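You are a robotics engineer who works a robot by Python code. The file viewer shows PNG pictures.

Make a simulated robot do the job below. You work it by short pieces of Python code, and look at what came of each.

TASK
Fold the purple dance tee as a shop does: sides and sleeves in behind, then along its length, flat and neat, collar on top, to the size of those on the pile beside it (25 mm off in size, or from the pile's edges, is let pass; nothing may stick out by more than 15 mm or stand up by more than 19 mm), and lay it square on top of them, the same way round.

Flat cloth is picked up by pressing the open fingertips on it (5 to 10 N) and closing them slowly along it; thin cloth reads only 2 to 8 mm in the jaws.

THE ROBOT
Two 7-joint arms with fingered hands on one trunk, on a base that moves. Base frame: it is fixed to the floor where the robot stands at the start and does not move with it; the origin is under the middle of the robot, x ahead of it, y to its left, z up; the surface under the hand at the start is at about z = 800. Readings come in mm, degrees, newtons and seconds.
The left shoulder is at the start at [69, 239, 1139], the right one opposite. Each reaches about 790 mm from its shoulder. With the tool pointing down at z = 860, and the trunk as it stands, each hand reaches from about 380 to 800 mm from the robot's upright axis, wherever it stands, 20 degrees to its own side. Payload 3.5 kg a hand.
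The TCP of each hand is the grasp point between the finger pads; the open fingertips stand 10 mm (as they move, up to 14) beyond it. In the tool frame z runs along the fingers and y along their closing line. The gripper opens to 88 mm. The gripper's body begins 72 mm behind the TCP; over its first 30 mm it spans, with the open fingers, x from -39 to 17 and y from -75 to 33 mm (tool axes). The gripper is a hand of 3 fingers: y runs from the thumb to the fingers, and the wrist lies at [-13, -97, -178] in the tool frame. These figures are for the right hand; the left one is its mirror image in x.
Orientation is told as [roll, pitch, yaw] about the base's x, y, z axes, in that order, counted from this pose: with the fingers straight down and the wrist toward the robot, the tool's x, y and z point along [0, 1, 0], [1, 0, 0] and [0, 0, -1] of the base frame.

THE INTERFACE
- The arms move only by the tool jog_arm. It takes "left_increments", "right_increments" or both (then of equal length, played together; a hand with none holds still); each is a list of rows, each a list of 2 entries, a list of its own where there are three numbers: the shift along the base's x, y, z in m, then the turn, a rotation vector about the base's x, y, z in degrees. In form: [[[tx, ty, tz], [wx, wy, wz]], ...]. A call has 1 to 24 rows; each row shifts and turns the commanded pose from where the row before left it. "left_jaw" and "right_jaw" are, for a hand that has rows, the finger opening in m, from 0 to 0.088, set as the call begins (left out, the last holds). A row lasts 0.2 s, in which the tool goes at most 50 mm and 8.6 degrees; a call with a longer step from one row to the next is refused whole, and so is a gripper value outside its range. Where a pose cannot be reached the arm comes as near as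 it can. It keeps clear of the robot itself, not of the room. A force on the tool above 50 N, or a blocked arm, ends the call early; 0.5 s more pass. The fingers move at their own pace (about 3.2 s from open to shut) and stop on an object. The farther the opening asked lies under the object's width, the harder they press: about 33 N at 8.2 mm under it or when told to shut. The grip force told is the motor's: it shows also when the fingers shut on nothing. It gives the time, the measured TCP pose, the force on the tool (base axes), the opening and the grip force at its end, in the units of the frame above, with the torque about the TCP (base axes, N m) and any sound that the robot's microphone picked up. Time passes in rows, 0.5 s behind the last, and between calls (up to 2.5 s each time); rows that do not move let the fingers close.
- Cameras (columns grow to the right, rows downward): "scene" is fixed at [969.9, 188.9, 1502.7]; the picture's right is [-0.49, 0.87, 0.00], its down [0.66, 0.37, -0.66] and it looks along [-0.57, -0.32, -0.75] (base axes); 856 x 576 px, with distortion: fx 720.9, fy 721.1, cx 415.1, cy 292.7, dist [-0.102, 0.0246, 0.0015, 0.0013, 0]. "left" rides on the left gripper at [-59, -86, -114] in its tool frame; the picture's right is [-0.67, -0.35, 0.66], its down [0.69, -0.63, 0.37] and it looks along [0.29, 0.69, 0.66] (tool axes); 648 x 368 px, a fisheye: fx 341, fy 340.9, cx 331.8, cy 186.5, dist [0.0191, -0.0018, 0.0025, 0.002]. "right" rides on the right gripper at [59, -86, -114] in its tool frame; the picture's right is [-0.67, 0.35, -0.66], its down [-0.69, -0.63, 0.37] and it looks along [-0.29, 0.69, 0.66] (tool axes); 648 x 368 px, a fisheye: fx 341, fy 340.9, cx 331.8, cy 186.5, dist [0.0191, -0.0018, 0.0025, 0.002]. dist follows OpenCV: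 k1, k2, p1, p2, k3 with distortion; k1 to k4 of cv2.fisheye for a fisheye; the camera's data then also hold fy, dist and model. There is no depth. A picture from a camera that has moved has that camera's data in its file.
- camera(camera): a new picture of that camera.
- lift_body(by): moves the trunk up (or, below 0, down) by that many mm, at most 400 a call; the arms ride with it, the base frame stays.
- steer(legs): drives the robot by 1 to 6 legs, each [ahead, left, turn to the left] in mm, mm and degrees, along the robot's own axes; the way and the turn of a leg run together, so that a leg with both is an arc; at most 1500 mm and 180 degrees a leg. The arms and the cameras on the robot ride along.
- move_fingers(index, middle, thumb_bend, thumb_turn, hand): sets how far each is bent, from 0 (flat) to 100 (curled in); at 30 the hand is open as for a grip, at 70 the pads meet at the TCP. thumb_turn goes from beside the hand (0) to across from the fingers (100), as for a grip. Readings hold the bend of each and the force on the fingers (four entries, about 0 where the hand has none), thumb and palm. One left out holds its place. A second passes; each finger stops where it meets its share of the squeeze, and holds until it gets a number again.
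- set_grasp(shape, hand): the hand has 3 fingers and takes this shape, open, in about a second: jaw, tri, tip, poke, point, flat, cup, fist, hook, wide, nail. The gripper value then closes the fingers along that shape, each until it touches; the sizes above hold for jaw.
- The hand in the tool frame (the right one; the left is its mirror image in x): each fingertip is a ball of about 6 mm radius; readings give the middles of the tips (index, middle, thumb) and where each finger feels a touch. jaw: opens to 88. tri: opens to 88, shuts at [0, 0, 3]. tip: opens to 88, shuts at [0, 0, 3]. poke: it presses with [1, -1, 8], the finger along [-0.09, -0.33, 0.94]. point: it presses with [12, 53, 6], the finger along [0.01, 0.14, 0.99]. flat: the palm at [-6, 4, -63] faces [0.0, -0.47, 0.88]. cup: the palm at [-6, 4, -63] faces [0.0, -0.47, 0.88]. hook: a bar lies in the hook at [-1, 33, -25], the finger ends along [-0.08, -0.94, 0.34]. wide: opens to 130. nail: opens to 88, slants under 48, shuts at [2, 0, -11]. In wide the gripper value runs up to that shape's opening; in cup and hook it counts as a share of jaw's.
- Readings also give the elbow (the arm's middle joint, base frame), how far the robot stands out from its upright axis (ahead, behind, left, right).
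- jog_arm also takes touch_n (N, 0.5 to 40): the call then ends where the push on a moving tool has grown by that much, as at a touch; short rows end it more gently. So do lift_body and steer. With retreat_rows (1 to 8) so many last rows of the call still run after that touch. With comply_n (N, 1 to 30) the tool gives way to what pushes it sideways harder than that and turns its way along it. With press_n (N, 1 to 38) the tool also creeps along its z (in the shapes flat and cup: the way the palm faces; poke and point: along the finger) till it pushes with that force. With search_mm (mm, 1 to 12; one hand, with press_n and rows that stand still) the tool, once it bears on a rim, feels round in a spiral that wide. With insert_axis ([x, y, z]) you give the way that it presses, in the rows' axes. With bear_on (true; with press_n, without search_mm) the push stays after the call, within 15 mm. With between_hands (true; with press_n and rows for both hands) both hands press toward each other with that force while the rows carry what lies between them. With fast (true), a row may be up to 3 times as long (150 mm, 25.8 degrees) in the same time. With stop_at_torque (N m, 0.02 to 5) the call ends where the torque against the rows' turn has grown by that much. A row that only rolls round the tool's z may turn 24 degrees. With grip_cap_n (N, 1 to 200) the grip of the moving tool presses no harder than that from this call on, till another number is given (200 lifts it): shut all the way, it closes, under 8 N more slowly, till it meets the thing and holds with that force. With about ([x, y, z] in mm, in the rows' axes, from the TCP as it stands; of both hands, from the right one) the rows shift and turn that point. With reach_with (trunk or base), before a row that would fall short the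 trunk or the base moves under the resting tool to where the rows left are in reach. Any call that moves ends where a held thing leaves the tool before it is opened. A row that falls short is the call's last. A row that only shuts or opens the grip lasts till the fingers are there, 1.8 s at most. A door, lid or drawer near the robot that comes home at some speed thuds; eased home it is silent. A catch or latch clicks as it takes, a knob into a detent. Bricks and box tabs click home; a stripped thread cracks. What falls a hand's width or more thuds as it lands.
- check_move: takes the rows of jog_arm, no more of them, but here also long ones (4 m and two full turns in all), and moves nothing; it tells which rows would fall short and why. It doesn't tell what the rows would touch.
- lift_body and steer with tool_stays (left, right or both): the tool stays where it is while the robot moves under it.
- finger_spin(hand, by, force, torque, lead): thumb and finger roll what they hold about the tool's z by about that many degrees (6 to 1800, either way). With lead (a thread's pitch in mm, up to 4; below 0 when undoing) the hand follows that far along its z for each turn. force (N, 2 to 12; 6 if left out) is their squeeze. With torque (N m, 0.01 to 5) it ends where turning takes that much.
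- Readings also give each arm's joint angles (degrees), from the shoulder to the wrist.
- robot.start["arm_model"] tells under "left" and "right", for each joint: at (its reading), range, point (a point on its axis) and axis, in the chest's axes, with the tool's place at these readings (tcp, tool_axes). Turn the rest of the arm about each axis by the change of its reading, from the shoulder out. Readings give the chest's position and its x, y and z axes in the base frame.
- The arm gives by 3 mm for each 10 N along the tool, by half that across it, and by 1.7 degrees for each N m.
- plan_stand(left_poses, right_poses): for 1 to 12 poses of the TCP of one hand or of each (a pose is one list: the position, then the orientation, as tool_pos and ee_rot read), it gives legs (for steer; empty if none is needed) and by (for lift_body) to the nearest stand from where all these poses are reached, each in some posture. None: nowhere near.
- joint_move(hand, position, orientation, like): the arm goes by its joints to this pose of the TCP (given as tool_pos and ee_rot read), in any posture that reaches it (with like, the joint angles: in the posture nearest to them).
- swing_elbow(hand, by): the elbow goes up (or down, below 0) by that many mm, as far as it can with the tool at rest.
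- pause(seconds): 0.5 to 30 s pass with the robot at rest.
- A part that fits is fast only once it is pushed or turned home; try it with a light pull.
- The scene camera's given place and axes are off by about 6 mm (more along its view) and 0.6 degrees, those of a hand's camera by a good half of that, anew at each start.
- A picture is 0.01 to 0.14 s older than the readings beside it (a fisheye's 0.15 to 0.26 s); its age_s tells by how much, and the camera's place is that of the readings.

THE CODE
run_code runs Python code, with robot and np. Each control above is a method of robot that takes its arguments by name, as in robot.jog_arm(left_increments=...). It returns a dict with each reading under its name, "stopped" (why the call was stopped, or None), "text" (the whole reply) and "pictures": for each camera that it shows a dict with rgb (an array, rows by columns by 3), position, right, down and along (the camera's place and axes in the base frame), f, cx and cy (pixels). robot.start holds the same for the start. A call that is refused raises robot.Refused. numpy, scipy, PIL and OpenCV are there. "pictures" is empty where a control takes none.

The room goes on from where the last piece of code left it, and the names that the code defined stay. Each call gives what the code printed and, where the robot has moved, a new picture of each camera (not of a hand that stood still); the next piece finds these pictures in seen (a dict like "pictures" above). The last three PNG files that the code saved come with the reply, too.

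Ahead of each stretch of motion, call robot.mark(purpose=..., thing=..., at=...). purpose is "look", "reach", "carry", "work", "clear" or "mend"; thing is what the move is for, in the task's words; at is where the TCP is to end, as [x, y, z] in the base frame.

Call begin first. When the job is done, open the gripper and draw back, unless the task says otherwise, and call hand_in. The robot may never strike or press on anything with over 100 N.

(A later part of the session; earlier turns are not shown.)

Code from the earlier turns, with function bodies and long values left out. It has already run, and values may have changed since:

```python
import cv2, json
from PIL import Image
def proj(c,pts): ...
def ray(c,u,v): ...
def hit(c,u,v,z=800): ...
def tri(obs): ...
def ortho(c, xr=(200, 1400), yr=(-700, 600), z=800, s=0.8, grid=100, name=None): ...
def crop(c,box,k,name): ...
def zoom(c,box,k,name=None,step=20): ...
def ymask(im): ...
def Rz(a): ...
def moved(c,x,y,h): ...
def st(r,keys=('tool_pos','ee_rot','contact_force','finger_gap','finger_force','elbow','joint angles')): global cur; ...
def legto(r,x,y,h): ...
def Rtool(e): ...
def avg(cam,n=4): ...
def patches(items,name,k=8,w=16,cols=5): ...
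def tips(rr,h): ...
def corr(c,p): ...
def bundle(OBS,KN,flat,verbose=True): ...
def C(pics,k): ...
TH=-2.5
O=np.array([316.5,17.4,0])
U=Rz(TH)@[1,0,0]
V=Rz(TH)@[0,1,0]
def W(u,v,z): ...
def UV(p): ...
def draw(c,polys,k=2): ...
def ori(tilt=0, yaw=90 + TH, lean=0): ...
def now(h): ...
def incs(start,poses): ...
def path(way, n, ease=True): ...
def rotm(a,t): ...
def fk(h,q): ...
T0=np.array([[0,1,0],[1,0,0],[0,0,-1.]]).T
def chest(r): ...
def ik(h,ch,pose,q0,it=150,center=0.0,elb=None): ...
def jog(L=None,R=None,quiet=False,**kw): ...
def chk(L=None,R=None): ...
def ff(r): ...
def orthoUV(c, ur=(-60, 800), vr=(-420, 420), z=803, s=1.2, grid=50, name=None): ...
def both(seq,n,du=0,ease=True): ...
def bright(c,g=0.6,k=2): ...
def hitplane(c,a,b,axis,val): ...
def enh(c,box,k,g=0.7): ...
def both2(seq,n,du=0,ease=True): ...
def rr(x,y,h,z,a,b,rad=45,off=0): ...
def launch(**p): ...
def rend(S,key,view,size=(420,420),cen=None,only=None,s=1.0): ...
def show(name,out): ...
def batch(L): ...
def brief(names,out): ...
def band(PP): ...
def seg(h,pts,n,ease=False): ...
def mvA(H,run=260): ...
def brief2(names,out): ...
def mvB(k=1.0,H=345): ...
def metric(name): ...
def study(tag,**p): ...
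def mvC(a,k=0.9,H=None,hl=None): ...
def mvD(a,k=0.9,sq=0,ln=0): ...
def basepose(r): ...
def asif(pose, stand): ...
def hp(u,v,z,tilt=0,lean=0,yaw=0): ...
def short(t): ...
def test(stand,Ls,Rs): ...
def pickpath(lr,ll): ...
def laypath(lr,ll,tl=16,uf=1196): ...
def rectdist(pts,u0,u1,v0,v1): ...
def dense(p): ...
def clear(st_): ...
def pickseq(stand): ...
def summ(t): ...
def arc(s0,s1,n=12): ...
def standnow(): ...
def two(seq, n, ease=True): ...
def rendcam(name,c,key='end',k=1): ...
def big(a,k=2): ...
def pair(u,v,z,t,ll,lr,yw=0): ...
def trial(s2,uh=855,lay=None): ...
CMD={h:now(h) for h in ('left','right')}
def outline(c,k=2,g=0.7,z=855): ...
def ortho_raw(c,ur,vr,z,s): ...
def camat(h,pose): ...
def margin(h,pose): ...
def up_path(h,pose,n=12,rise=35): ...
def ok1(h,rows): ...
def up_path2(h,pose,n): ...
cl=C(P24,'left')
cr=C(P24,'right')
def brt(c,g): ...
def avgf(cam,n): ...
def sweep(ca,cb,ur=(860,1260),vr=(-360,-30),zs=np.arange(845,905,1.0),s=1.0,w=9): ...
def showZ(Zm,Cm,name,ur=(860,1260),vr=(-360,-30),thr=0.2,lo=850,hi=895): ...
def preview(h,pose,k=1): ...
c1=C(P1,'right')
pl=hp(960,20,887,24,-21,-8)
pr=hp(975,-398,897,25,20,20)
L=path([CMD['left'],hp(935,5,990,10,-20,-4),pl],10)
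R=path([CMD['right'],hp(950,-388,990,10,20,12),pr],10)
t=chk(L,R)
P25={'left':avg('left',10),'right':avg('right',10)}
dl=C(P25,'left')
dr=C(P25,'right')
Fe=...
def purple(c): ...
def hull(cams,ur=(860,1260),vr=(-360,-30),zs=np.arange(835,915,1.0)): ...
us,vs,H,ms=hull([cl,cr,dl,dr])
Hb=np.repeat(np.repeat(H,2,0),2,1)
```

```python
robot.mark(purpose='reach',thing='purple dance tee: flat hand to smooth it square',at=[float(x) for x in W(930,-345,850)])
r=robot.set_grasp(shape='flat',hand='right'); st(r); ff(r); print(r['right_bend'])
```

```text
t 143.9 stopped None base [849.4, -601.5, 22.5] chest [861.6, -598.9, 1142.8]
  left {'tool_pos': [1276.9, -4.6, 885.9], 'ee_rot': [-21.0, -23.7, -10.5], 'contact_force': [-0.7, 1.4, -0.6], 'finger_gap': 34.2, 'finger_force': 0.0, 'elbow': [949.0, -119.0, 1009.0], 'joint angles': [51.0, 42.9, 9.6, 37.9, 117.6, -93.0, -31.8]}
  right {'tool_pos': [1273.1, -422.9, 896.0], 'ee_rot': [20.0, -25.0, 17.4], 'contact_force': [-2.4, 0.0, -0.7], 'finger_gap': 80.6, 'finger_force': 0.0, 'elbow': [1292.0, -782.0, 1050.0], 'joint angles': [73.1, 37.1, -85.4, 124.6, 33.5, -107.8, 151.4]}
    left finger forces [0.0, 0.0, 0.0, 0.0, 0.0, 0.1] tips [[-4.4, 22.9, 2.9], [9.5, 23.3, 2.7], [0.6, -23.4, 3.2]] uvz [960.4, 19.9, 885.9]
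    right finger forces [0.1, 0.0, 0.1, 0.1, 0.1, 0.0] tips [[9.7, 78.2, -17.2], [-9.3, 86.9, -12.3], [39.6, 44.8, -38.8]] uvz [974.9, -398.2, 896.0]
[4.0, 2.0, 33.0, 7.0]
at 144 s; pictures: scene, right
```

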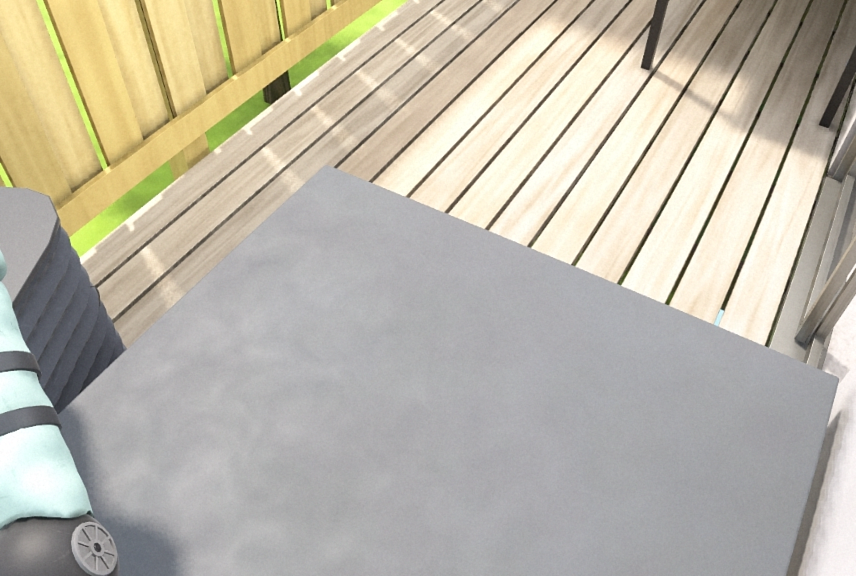

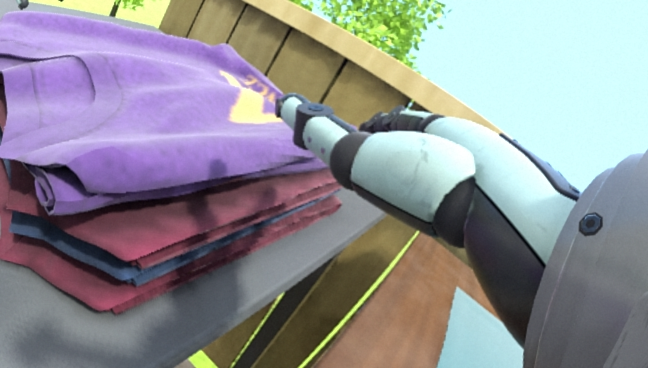

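```python
TIPF={'right':np.array([0.2,82.5,-14.8]),'left':np.array([-0.2,82.5,-14.8])}
def fp(h,u,v,z,tilt,lean,yaw):  # pose with the middle of the two flat fingertips' centres at u,v,z
    Rr=ori(tilt,TH+yaw,lean); return (W(u,v,z)-Rr.as_matrix()@T0@TIPF[h],Rr)
def tipsUV(h,pose=None):
    p,Rr=pose or now(h); return [UV(p+Rr.as_matrix()@T0@np.array(t_)).tolist() for t_ in cur[h+'_fingertips']]
print(T0)
for ln in (-6,0,6): print(ln,tipsUV('right',fp('right',975,-283,872,15,ln,45)))
pa=fp('right',975,-283,905,15,-4,45); pb=fp('right',975,-283,872,15,-4,45)
print(UV(pb[0]),UV(camat('right',pb)['position']))
R=path([CMD['right'],fp('right',1005,-325,935,19,8,33),pa],7)
t=chk(None,R+[pb,fp('right',987,-305,872,15,-4,45)])
```

```text
[[ 0.  1.  0.]
 [ 1.  0.  0.]
 [ 0.  0. -1.]]
-6 [[964.9, -279.3, 872.2], [985.1, -286.6, 871.7], [916.2, -282.9, 881.3]]
0 [[964.9, -279.7, 873.2], [985.2, -286.3, 870.7], [917.0, -285.3, 885.4]]
6 [[964.9, -280.1, 874.2], [985.1, -285.9, 869.8], [918.2, -287.9, 889.3]]
[ 922.2 -337.5  836.4] [ 796.5 -376.1  917.6]
every row is in reach
right fingertips at the last pose, as now bent (base frame): [[1279.0, -327.0, 872.0], [1299.0, -334.0, 871.0], [1232.0, -329.0, 882.0]]
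at 144 s; pictures: scene
```

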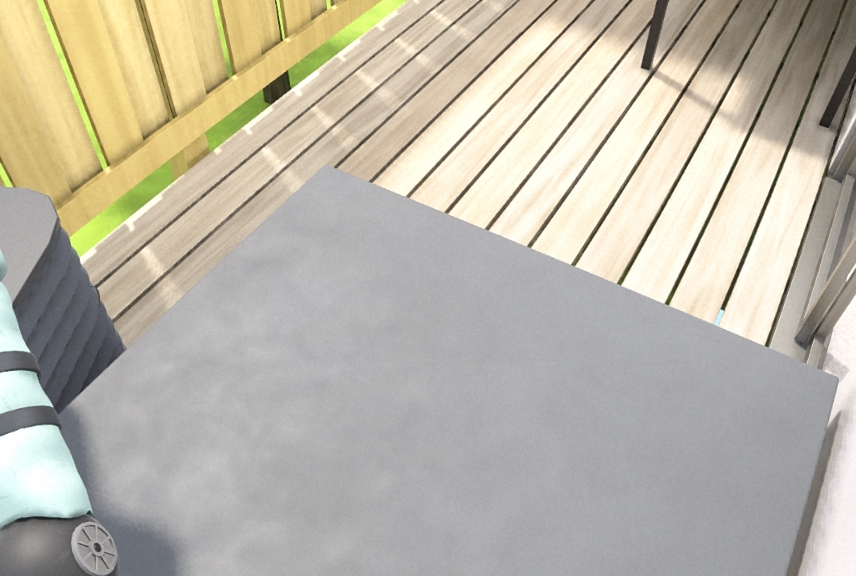

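```python
pa=fp('right',982,-277,897,14,-5,45)
R=path([CMD['right'],fp('right',1005,-320,932,19,8,33),pa],8)
t=chk(None,R)
if 'every row' in t:
    robot.mark(purpose='reach',thing='purple dance tee: flat hand to slide it square',at=[float(x) for x in fp('right',982,-277,872,14,-5,45)[0]])
    r=jog(None,R)
    R=[fp('right',982,-277,z,14,-5,45) for z in (892,887,882,878,875,872)]
    r=jog(None,R,touch_n=6); ff(r); print(tipsUV('right'))
```

```text
every row is in reach
right fingertips at the last pose, as now bent (base frame): [[1276.0, -298.0, 897.0], [1296.0, -306.0, 896.0], [1228.0, -300.0, 907.0]]
t 146.1 stopped None base [849.4, -601.5, 22.5] chest [861.6, -598.8, 1142.8]
  left {'tool_pos': [1276.8, -4.5, 885.9], 'ee_rot': [-21.0, -23.7, -10.5], 'contact_force': [-0.8, 0.5, -0.1], 'finger_gap': 34.2, 'finger_force': 0.1, 'elbow': [949.0, -119.0, 1009.0], 'joint angles': [51.0, 42.9, 9.6, 38.0, 117.6, -93.0, -31.8]}
  right {'tool_pos': [1230.4, -355.0, 862.1], 'ee_rot': [-5.0, -14.3, 42.6], 'contact_force': [-1.1, 0.4, -0.5], 'finger_gap': 0.0, 'finger_force': 0.1, 'elbow': [1278.0, -680.0, 1082.0], 'joint angles': [85.3, 21.0, -89.2, 108.0, 52.1, -100.5, 125.6]}
    left uvz [960.3, 20.0, 885.9] cmd [960.0, 20.0, 887.0]
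    right uvz [929.3, -332.2, 862.1] cmd [929.0, -332.1, 862.8]
t 147.7 stopped None base [849.4, -601.5, 22.5] chest [861.5, -598.7, 1142.8]
  left {'tool_pos': [1276.8, -4.5, 885.8], 'ee_rot': [-21.0, -23.7, -10.5], 'contact_force': [-0.8, 0.4, -0.1], 'finger_gap': 34.2, 'finger_force': 0.0, 'elbow': [949.0, -119.0, 1009.0], 'joint angles': [51.0, 42.9, 9.6, 37.9, 117.6, -93.0, -31.8]}
  right {'tool_pos': [1230.3, -354.8, 837.3], 'ee_rot': [-5.0, -14.3, 42.5], 'contact_force': [-1.1, 0.8, 0.2], 'finger_gap': 0.0, 'finger_force': 0.1, 'elbow': [1274.0, -680.0, 1066.0], 'joint angles': [82.8, 19.8, -91.1, 105.5, 47.9, -98.3, 125.5]}
    left uvz [960.3, 20.0, 885.8] cmd [960.0, 20.0, 887.0]
    right uvz [929.2, -332.0, 837.3] cmd [929.0, -332.1, 837.8]
    left finger forces [0.0, 0.1, 0.0, 0.0, 0.1, 0.1] tips [[-4.4, 22.9, 2.9], [9.5, 23.3, 2.7], [0.6, -23.4, 3.2]] uvz [960.3, 20.0, 885.8]
    right finger forces [0.0, 0.0, 0.0, 0.0, 0.0, 0.0] tips [[9.9, 80.8, -20.8], [-8.5, 89.8, -17.9], [34.5, 47.4, -40.6]] uvz [929.2, -332.0, 837.3]
[[972.8, -271.8, 876.5], [992.3, -278.6, 877.5], [928.3, -279.2, 885.3]]
at 148 s; pictures: scene, right
```

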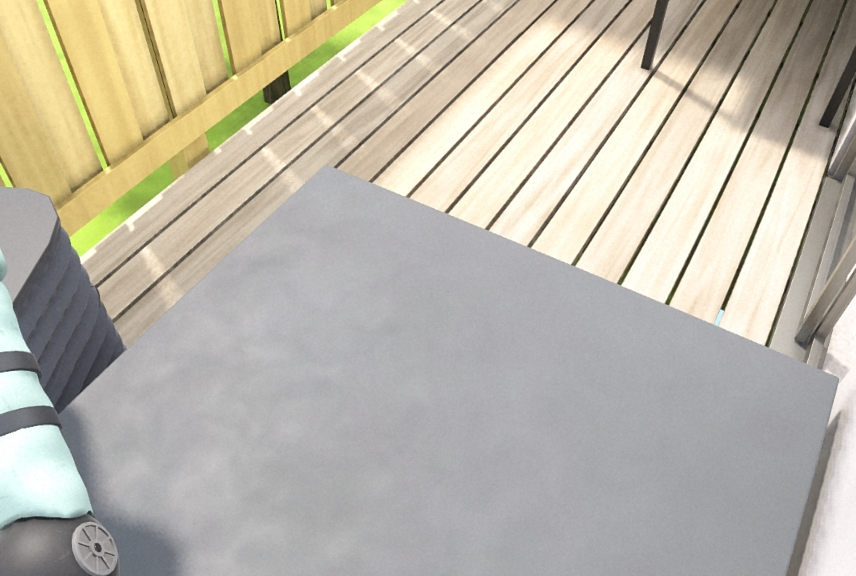

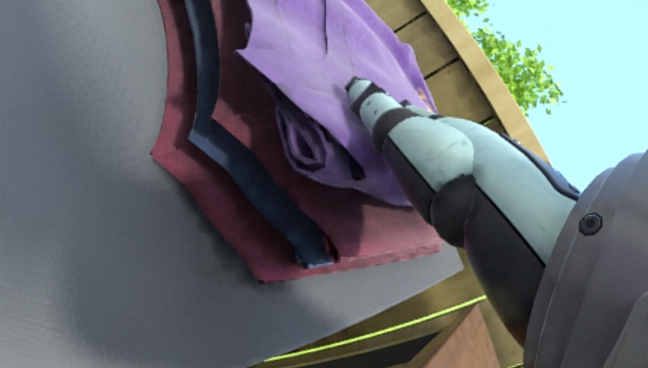

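```python
P26={'left':avg('left',4),'right':avg('right',4)}
TIPF={'right':np.array([0.7,85.3,-19.3]),'left':np.array([-0.7,85.3,-19.3])}
robot.mark(purpose='work',thing='purple dance tee: slide it square on the pile',at=[float(x) for x in CMD['right'][0]+8*U-14*V+[0,0,-8]])
p0,R0=CMD['right']
r=jog(None,[(p0+[0,0,-dz],R0) for dz in (3,5.5,7.5,9,9,9)],touch_n=5); ff(r); print(tipsUV('right'))
```

```text
t 150.0 stopped None base [849.4, -601.5, 22.5] chest [861.1, -598.9, 1142.8]
  left {'tool_pos': [1276.6, -4.7, 886.0], 'ee_rot': [-21.0, -23.7, -10.5], 'contact_force': [-0.7, 0.4, -0.1], 'finger_gap': 34.2, 'finger_force': 0.1, 'elbow': [949.0, -119.0, 1009.0], 'joint angles': [51.1, 42.9, 9.6, 37.8, 117.6, -93.0, -31.9]}
  right {'tool_pos': [1230.3, -354.6, 830.8], 'ee_rot': [-4.8, -14.7, 42.4], 'contact_force': [-0.7, 1.9, 4.3], 'finger_gap': 0.0, 'finger_force': 0.1, 'elbow': [1272.0, -681.0, 1061.0], 'joint angles': [81.9, 19.4, -91.7, 104.8, 46.3, -97.8, 125.7]}
    left uvz [960.2, 19.8, 886.0] cmd [960.0, 20.0, 887.0]
    right uvz [929.2, -331.8, 830.8] cmd [929.0, -332.1, 828.8]
    left finger forces [0.1, 0.0, 0.0, 0.1, 0.1, 0.1] tips [[-4.4, 22.9, 2.9], [9.5, 23.3, 2.7], [0.6, -23.4, 3.2]] uvz [960.2, 19.8, 886.0]
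    right finger forces [0.0, 0.1, 0.0, 0.0, 0.1, 0.0] tips [[9.9, 80.8, -20.8], [-8.8, 89.9, -18.3], [34.5, 47.4, -40.6]] uvz [929.2, -331.8, 830.8]
[[972.7, -272.0, 870.6], [992.5, -278.9, 872.0], [928.2, -279.4, 879.2]]
at 150 s; pictures: scene, right
```

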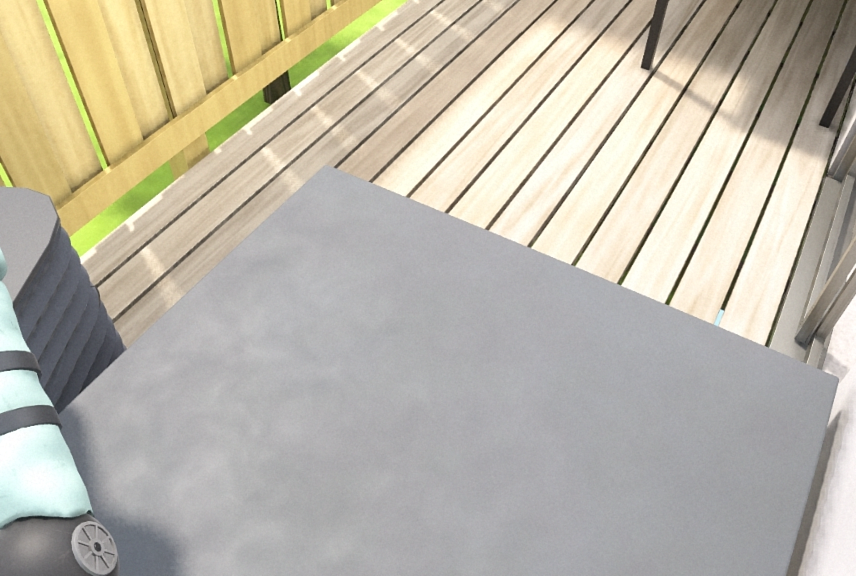

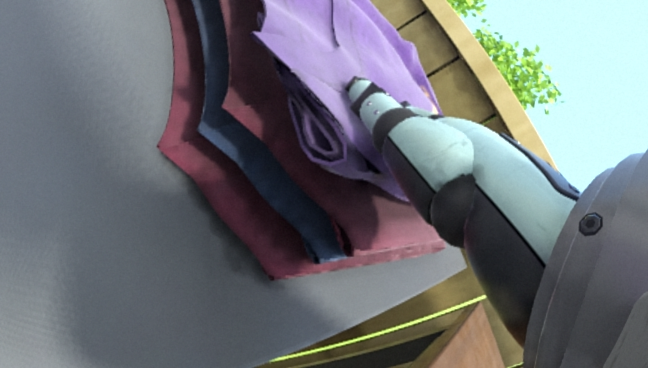

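```python
P27={'left':avg('left',4),'right':avg('right',4)}
p0,R0=CMD['right']; d=7*U-13*V
r=jog(None,[(p0+d*s+[0,0,0.5*min(1,3*s)],R0) for s in (0.12,0.35,0.62,0.86,1)]); ff(r); print(tipsUV('right'))
P28={'left':avg('left',4),'right':avg('right',4)}
Image.fromarray(np.hstack([enh(P27['left'],(320,0,648,300),3,0.55),enh(P28['left'],(320,0,648,300),3,0.55)])).save('l0.png')
Image.fromarray(np.hstack([enh(P27['right'],(140,0,480,300),3,0.7),enh(P28['right'],(140,0,480,300),3,0.7)])).save('r0.png')
```

```text
t 152.6 stopped None base [849.4, -601.5, 22.5] chest [861.1, -598.3, 1142.1]
  left {'tool_pos': [1276.4, -4.2, 885.9], 'ee_rot': [-21.0, -23.8, -10.5], 'contact_force': [-0.5, 0.2, -0.3], 'finger_gap': 34.2, 'finger_force': 0.0, 'elbow': [948.0, -119.0, 1008.0], 'joint angles': [51.0, 43.0, 9.6, 38.2, 117.6, -93.0, -31.6]}
  right {'tool_pos': [1235.2, -366.2, 831.2], 'ee_rot': [-5.0, -14.9, 43.0], 'contact_force': [-2.1, 5.2, 5.5], 'finger_gap': 80.6, 'finger_force': 0.1, 'elbow': [1279.0, -691.0, 1065.0], 'joint angles': [82.3, 22.0, -92.7, 107.4, 45.6, -97.1, 126.0]}
    left uvz [959.9, 20.3, 885.9] cmd [960.0, 20.0, 887.0]
    right uvz [934.6, -343.2, 831.2] cmd [936.0, -345.1, 829.3]
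    left finger forces [0.0, 0.0, 0.0, 0.0, 0.1, 0.0] tips [[-4.4, 22.9, 2.9], [9.5, 23.3, 2.7], [0.6, -23.4, 3.2]] uvz [959.9, 20.3, 885.9]
    right finger forces [0.0, 0.0, 0.0, 0.1, 0.1, 0.0] tips [[8.6, 80.2, -21.3], [-7.9, 89.0, -16.3], [33.8, 46.9, -40.4]] uvz [934.6, -343.2, 831.2]
[[977.8, -284.3, 871.6], [996.4, -289.4, 870.4], [933.1, -291.6, 879.3]]
at 153 s; pictures: scene, right, l0.png
```

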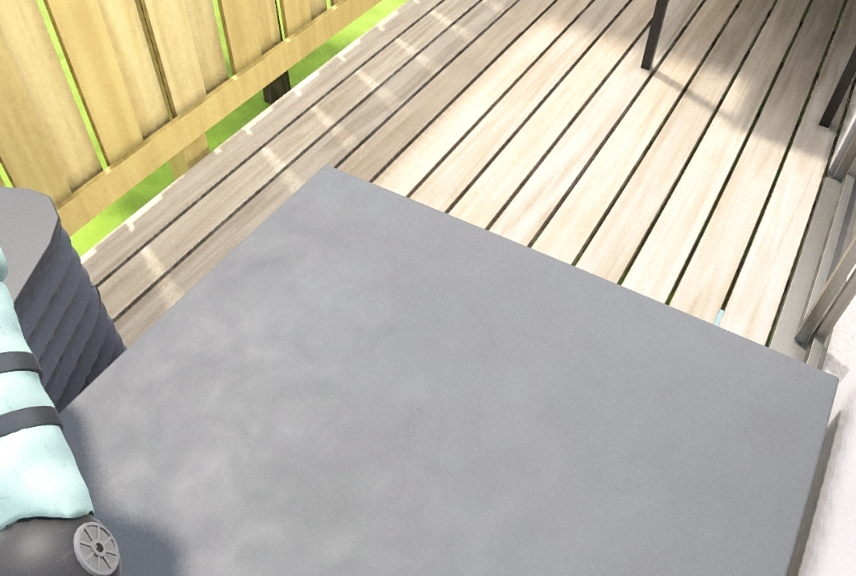

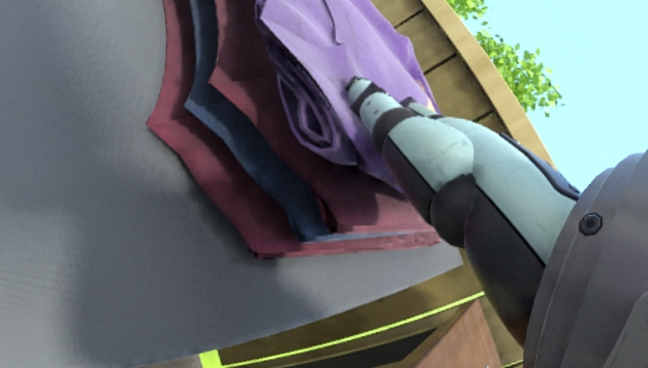

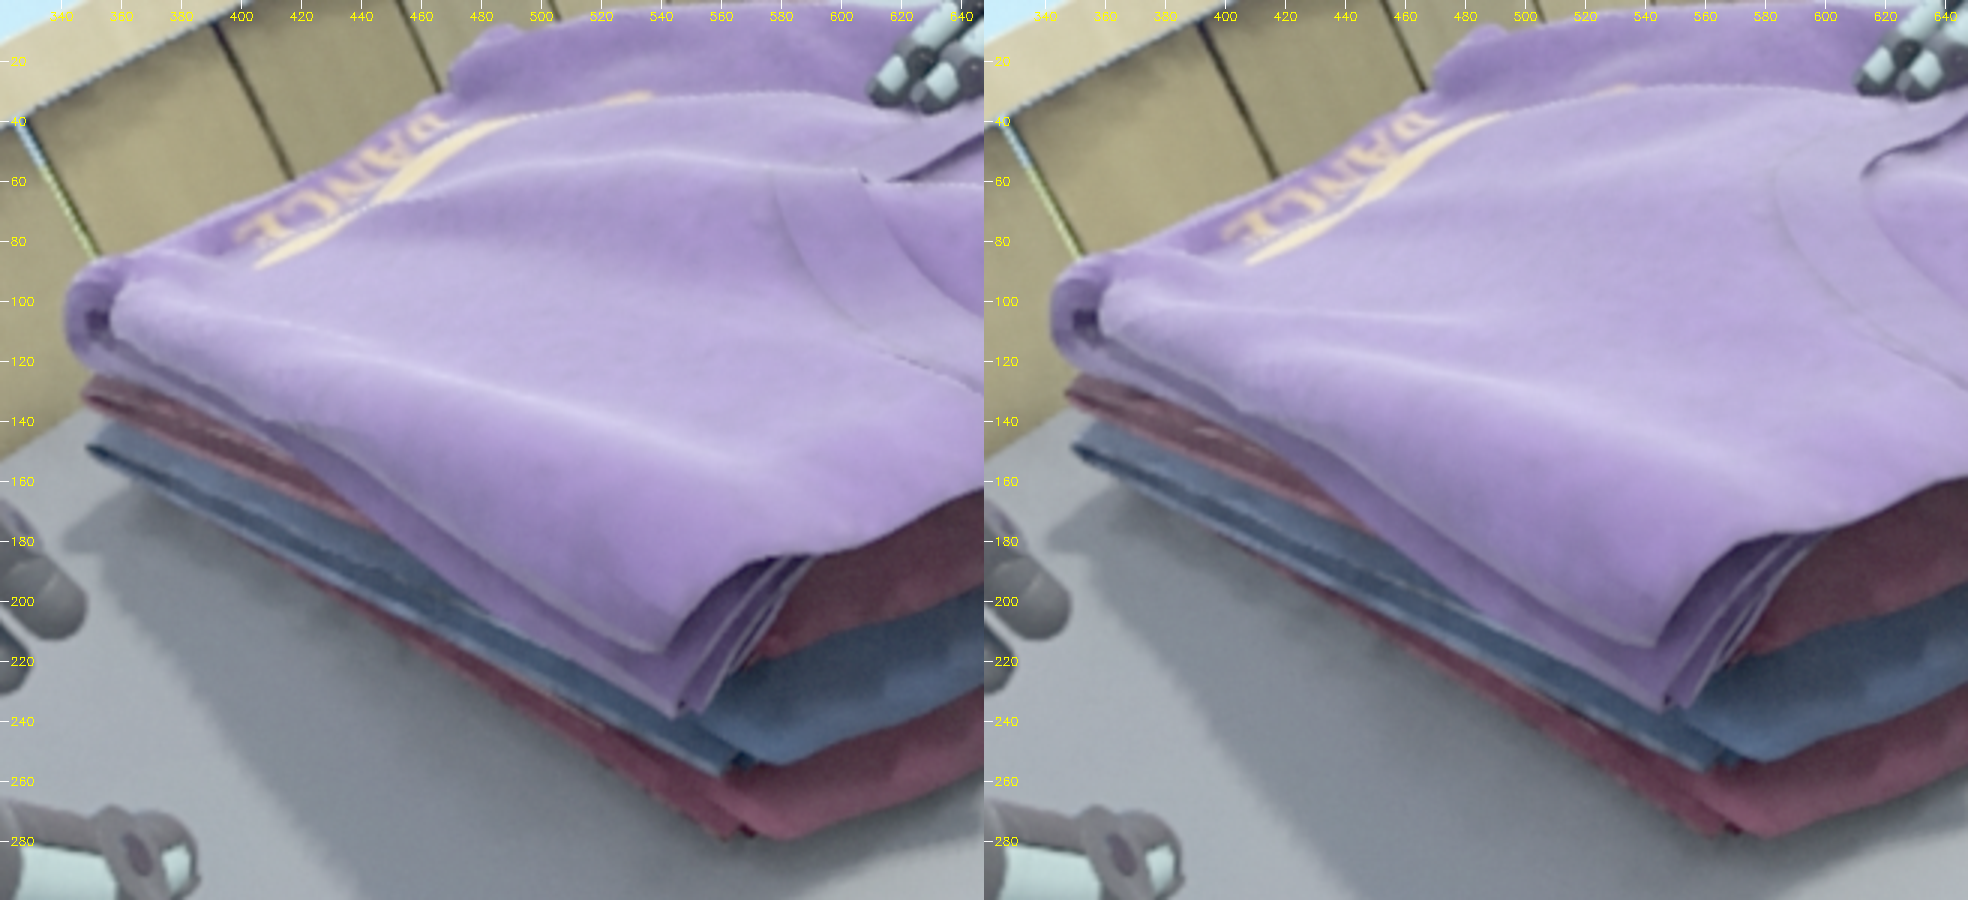

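```python
def reproj(c_from,c_to,plane_pt,plane_n,box,k):
    # c_from's picture as c_to would see it, for a plane
    xs=box[0]+(np.arange((box[2]-box[0])*k)+.5)/k-.5; ys=box[1]+(np.arange((box[3]-box[1])*k)+.5)/k-.5
    return xs,ys
def sideview(c,u0,vr=(-360,-220),zr=(830,900),s=7,g=0.6):
    vs=vr[1]-np.arange(int((vr[1]-vr[0])*s))/s; zs=zr[1]-np.arange(int((zr[1]-zr[0])*s))/s
    Zz,Vv=np.meshgrid(zs,vs,indexing='ij'); X=O+u0*U+Vv[...,None]*V+Zz[...,None]*np.array([0,0,1.])
    a,b=proj(c,X); im=cv2.remap(np.ascontiguousarray(brt(c,g)['rgb']),a.astype('f4'),b.astype('f4'),cv2.INTER_CUBIC)
    ov=im.copy()
    for v in range(int(np.ceil(vr[0]/10))*10,vr[1]+1,10): cv2.line(ov,(int((vr[1]-v)*s),0),(int((vr[1]-v)*s),im.shape[0]),(255,255,255),1)
    for z in range(zr[0],zr[1]+1,10): cv2.line(ov,(0,int((zr[1]-z)*s)),(im.shape[1],int((zr[1]-z)*s)),(255,255,255),1)
    im=cv2.addWeighted(im,0.85,ov,0.15,0)
    for v in range(int(np.ceil(vr[0]/20))*20,vr[1]+1,20): cv2.putText(im,str(v),(int((vr[1]-v)*s),12),0,0.45,(255,255,0),1)
    for z in range(zr[0],zr[1]+1,10): cv2.putText(im,str(z),(0,int((zr[1]-z)*s)),0,0.45,(255,255,0),1)
    return im
e26,e27,e28=[C(P_,'right') for P_ in (P26,P27,P28)]
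p,res=tri([(e26,312,171),(dr,50,213)]); print(UV(p),res)
Image.fromarray(np.vstack([sideview(c,897,s=7) for c in (e26,e27,e28)])).save('sv.png')
```

```text
[ 888.2 -325.9  869.1] [0.8 0.8]
at 153 s; pictures: sv.png
```

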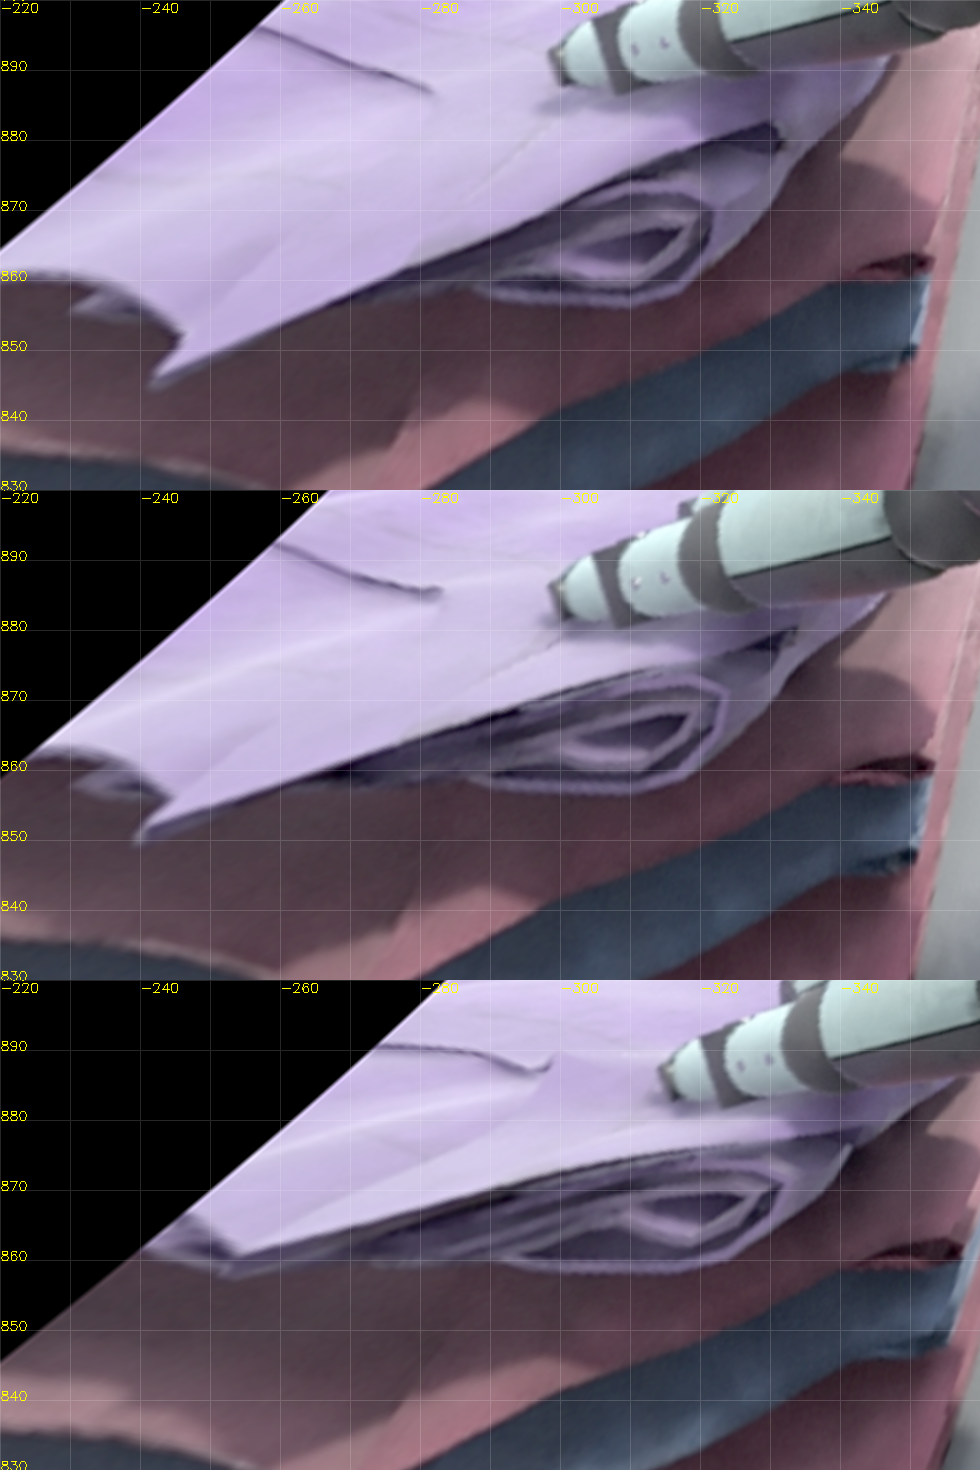

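```python
p0,R0=CMD['right']; d=2*U-10*V
r=jog(None,[(p0+d*s,R0) for s in (0.18,0.5,0.82,1)]); ff(r); print(tipsUV('right'))
P29={'left':avg('left',4),'right':avg('right',4)}
Image.fromarray(np.hstack([enh(P27['left'],(320,0,648,300),3,0.55),enh(P29['left'],(320,0,648,300),3,0.55)])).save('l0.png')
Image.fromarray(np.vstack([sideview(C(P_,'right'),897,vr=(-380,-230),s=6) for P_ in (P27,P28,P29)])).save('sv.png')
```

```text
t 157.0 stopped None base [849.4, -601.5, 22.5] chest [861.1, -598.4, 1142.1]
  left {'tool_pos': [1276.4, -4.4, 885.6], 'ee_rot': [-21.0, -23.8, -10.5], 'contact_force': [-0.6, 0.1, -0.2], 'finger_gap': 34.2, 'finger_force': 0.1, 'elbow': [948.0, -119.0, 1008.0], 'joint angles': [50.9, 43.0, 9.6, 38.2, 117.6, -93.0, -31.7]}
  right {'tool_pos': [1237.1, -376.3, 831.1], 'ee_rot': [-5.0, -14.8, 43.0], 'contact_force': [-2.6, 4.5, 5.3], 'finger_gap': 80.6, 'finger_force': 0.1, 'elbow': [1282.0, -700.0, 1065.0], 'joint angles': [81.8, 23.7, -92.8, 109.4, 45.2, -97.5, 126.2]}
    left uvz [959.9, 20.1, 885.6] cmd [960.0, 20.0, 887.0]
    right uvz [936.9, -353.2, 831.1] cmd [938.0, -355.1, 829.3]
    left finger forces [0.0, 0.0, 0.1, 0.0, 0.1, 0.1] tips [[-4.4, 22.9, 2.9], [9.5, 23.3, 2.7], [0.6, -23.4, 3.2]] uvz [959.9, 20.1, 885.6]
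    right finger forces [0.0, 0.1, 0.1, 0.0, 0.0, 0.0] tips [[9.1, 80.8, -20.7], [-9.0, 90.4, -16.8], [32.2, 47.4, -39.8]] uvz [936.9, -353.2, 831.1]
[[980.3, -293.4, 870.9], [1000.4, -299.3, 871.1], [937.1, -302.3, 878.8]]
at 158 s; pictures: scene, right, l0.png, sv.png
```

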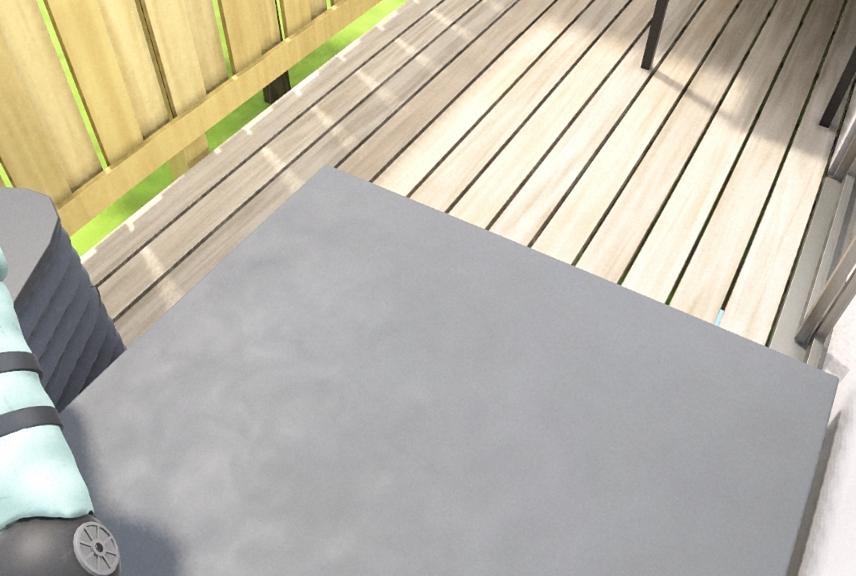

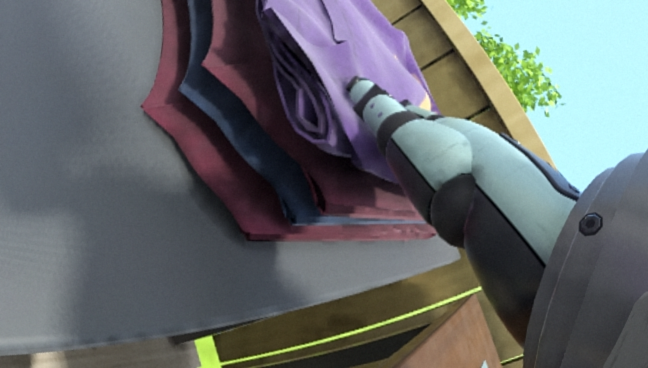

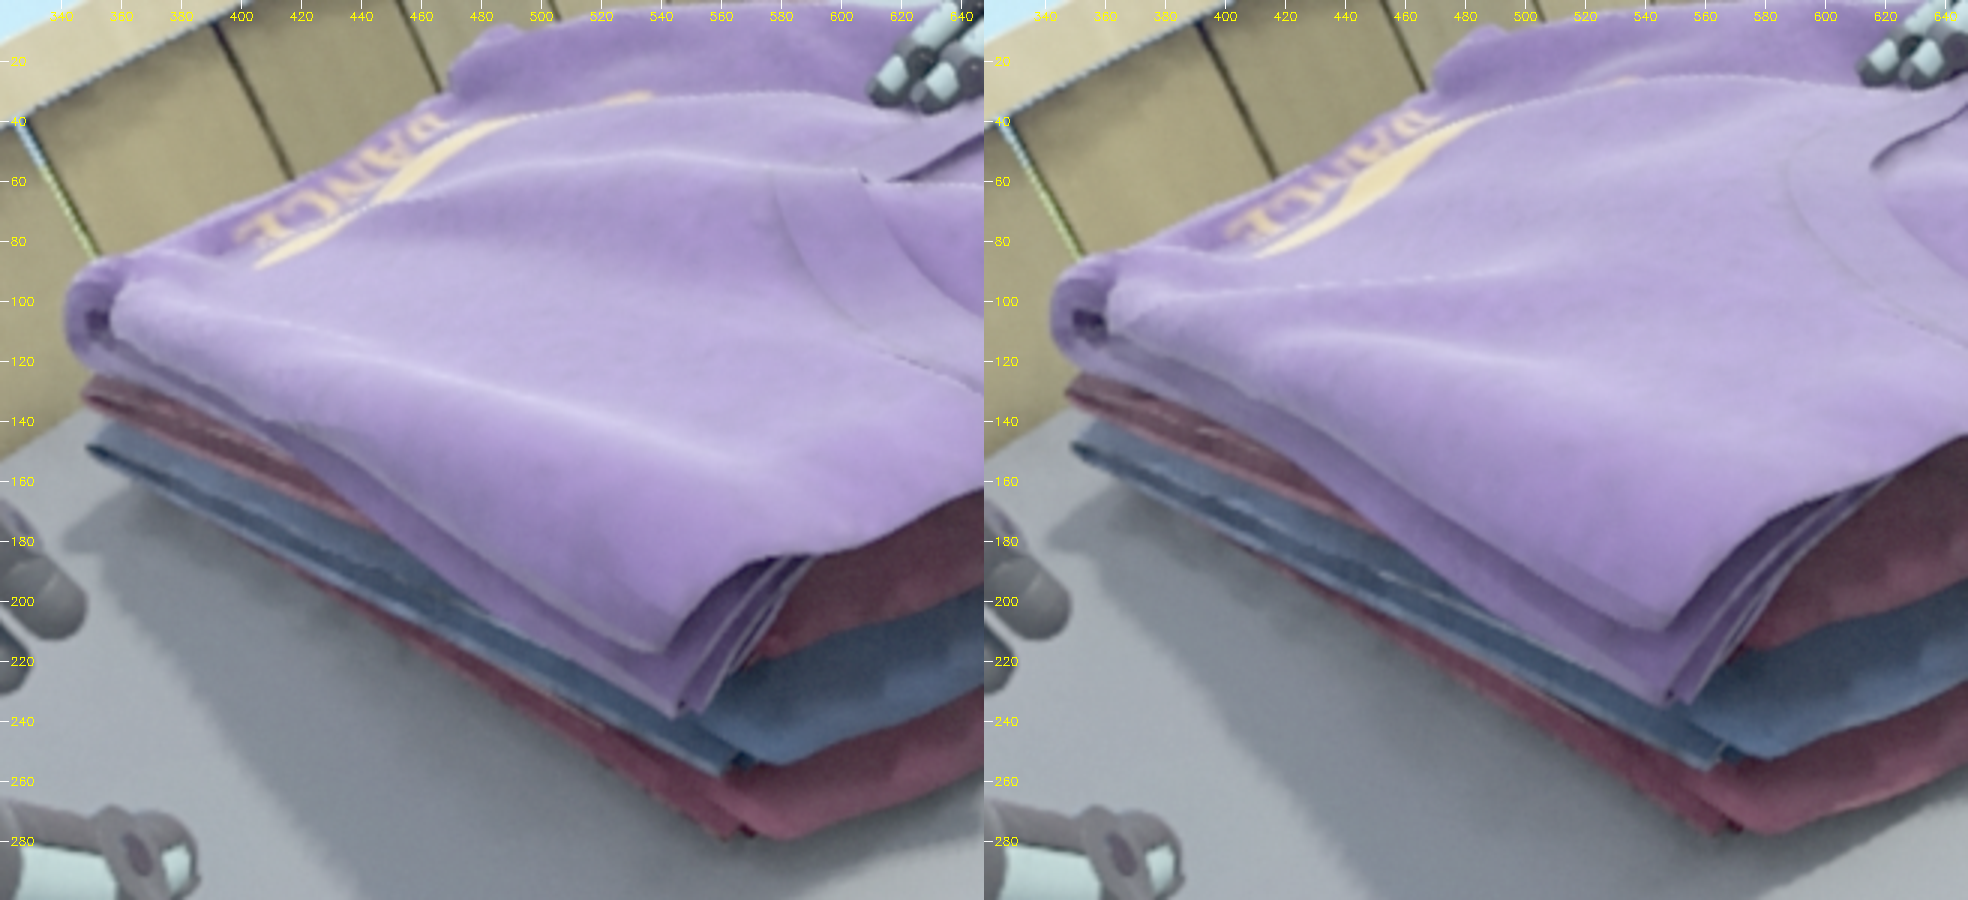

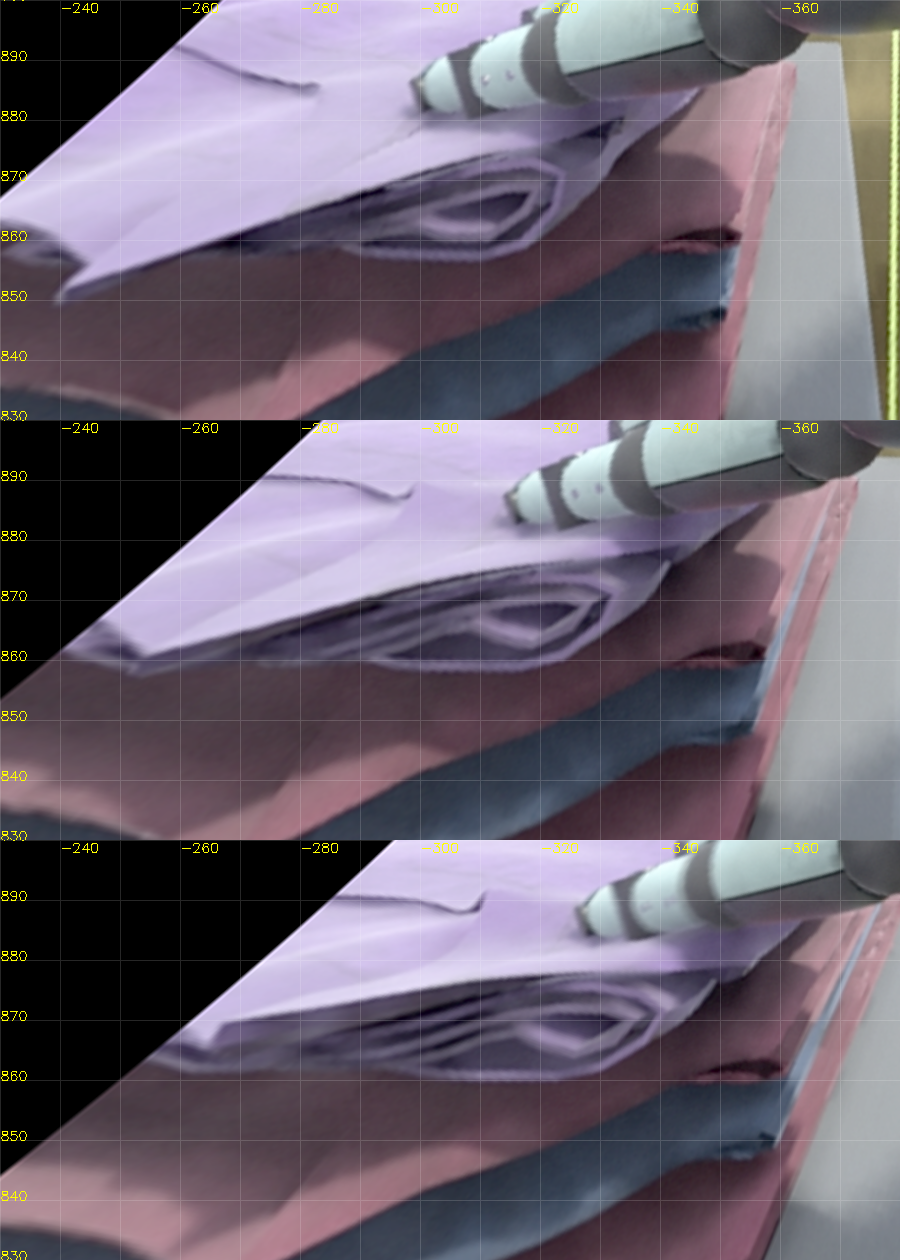

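```python
p0,R0=CMD['right']
pa=fp('right',1183,-302,918,16,-5,28)
R=path([CMD['right'],(p0+[0,0,22]+2*U,R0),fp('right',1040,-300,922,14,-5,41),fp('right',1140,-302,928,15.5,-5,32),pa],11)
R2=[fp('right',u,v,z,16,-5,28) for u,v,z in [(1186,-302,911),(1189,-301,904),(1192,-301,897),(1195,-300,890),(1197,-300,884),(1199,-300,879),(1200,-300,875),(1200,-300,872),(1200,-300,870),(1200,-300,868)]]
t=chk(None,R+R2); print(UV(camat('right',R2[-1])['position']))
if 'every row' in t:
    robot.mark(purpose='reach',thing='purple dance tee: raised far right corner',at=[float(x) for x in pa[0]])
    r=jog(None,R)
    P30={'left':avg('left',4),'right':avg('right',4)}
    robot.mark(purpose='work',thing='purple dance tee: press the fold flat',at=[float(x) for x in R2[-1][0]])
    r=jog(None,R2,touch_n=8); ff(r); print(tipsUV('right'))
    P31={'left':avg('left',4),'right':avg('right',4)}
    Image.fromarray(np.hstack([enh(P30['left'],(320,0,648,300),3,0.55),enh(P31['left'],(320,0,648,300),3,0.55)])).save('l0.png')
    Image.fromarray(enh(P30['right'],(0,0,648,368),2,0.8)).save('r0.png')
```

```text
every row is in reach
right fingertips at the last pose, as now bent (base frame): [[1495.0, -328.0, 866.0], [1511.0, -342.0, 865.0], [1451.0, -321.0, 874.0]]
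[1000.1 -337.1  904.1]
t 162.1 stopped None base [849.4, -601.5, 22.5] chest [861.7, -598.8, 1143.1]
  left {'tool_pos': [1276.9, -4.6, 885.5], 'ee_rot': [-21.0, -23.7, -10.5], 'contact_force': [-0.6, -0.1, -0.6], 'finger_gap': 34.2, 'finger_force': 0.2, 'elbow': [949.0, -119.0, 1008.9], 'joint angles': [51.0, 42.9, 9.6, 37.9, 117.6, -93.0, -31.9]}
  right {'tool_pos': [1416.9, -370.7, 875.1], 'ee_rot': [-5.2, -16.1, 25.8], 'contact_force': [-2.0, 0.9, 0.7], 'finger_gap': 0.0, 'finger_force': 0.1, 'elbow': [1292.0, -707.0, 1102.0], 'joint angles': [86.7, 27.5, -86.0, 83.8, 50.8, -83.2, 113.0]}
    left uvz [960.4, 19.9, 885.5] cmd [960.0, 20.0, 887.0]
    right uvz [1116.3, -339.7, 875.1] cmd [1116.4, -340.1, 876.1]
t 165.1 stopped None base [849.4, -601.5, 22.5] chest [860.9, -598.9, 1143.1]
  left {'tool_pos': [1276.5, -4.8, 885.7], 'ee_rot': [-21.0, -23.8, -10.5], 'contact_force': [-0.7, -0.1, -0.5], 'finger_gap': 34.2, 'finger_force': 0.0, 'elbow': [949.0, -119.0, 1010.0], 'joint angles': [51.1, 42.9, 9.6, 37.8, 117.5, -93.0, -32.0]}
  right {'tool_pos': [1433.5, -368.9, 828.2], 'ee_rot': [-5.1, -16.9, 25.4], 'contact_force': [-0.7, 0.3, 7.6], 'finger_gap': 80.6, 'finger_force': 0.1, 'elbow': [1283.0, -697.0, 1075.0], 'joint angles': [83.1, 23.6, -88.7, 74.6, 43.6, -75.3, 112.2]}
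    left uvz [960.1, 19.7, 885.7] cmd [960.0, 20.0, 887.0]
    right uvz [1132.8, -337.2, 828.2] cmd [1133.4, -338.1, 826.1]
    left finger forces [0.1, 0.0, 0.1, 0.0, 0.0, 0.1] tips [[-4.4, 22.9, 2.9], [9.5, 23.3, 2.7], [0.6, -23.4, 3.2]] uvz [960.1, 19.7, 885.7]
    right finger forces [0.0, 0.1, 0.1, 0.1, 0.0, 0.0] tips [[10.4, 83.4, -26.5], [-9.3, 90.3, -17.5], [34.7, 48.8, -39.9]] uvz [1132.8, -337.2, 828.2]
[[1190.8, -292.1, 876.8], [1208.1, -306.1, 871.9], [1146.8, -286.7, 877.5]]
at 165 s; pictures: scene, right, l0.png, r0.png
```

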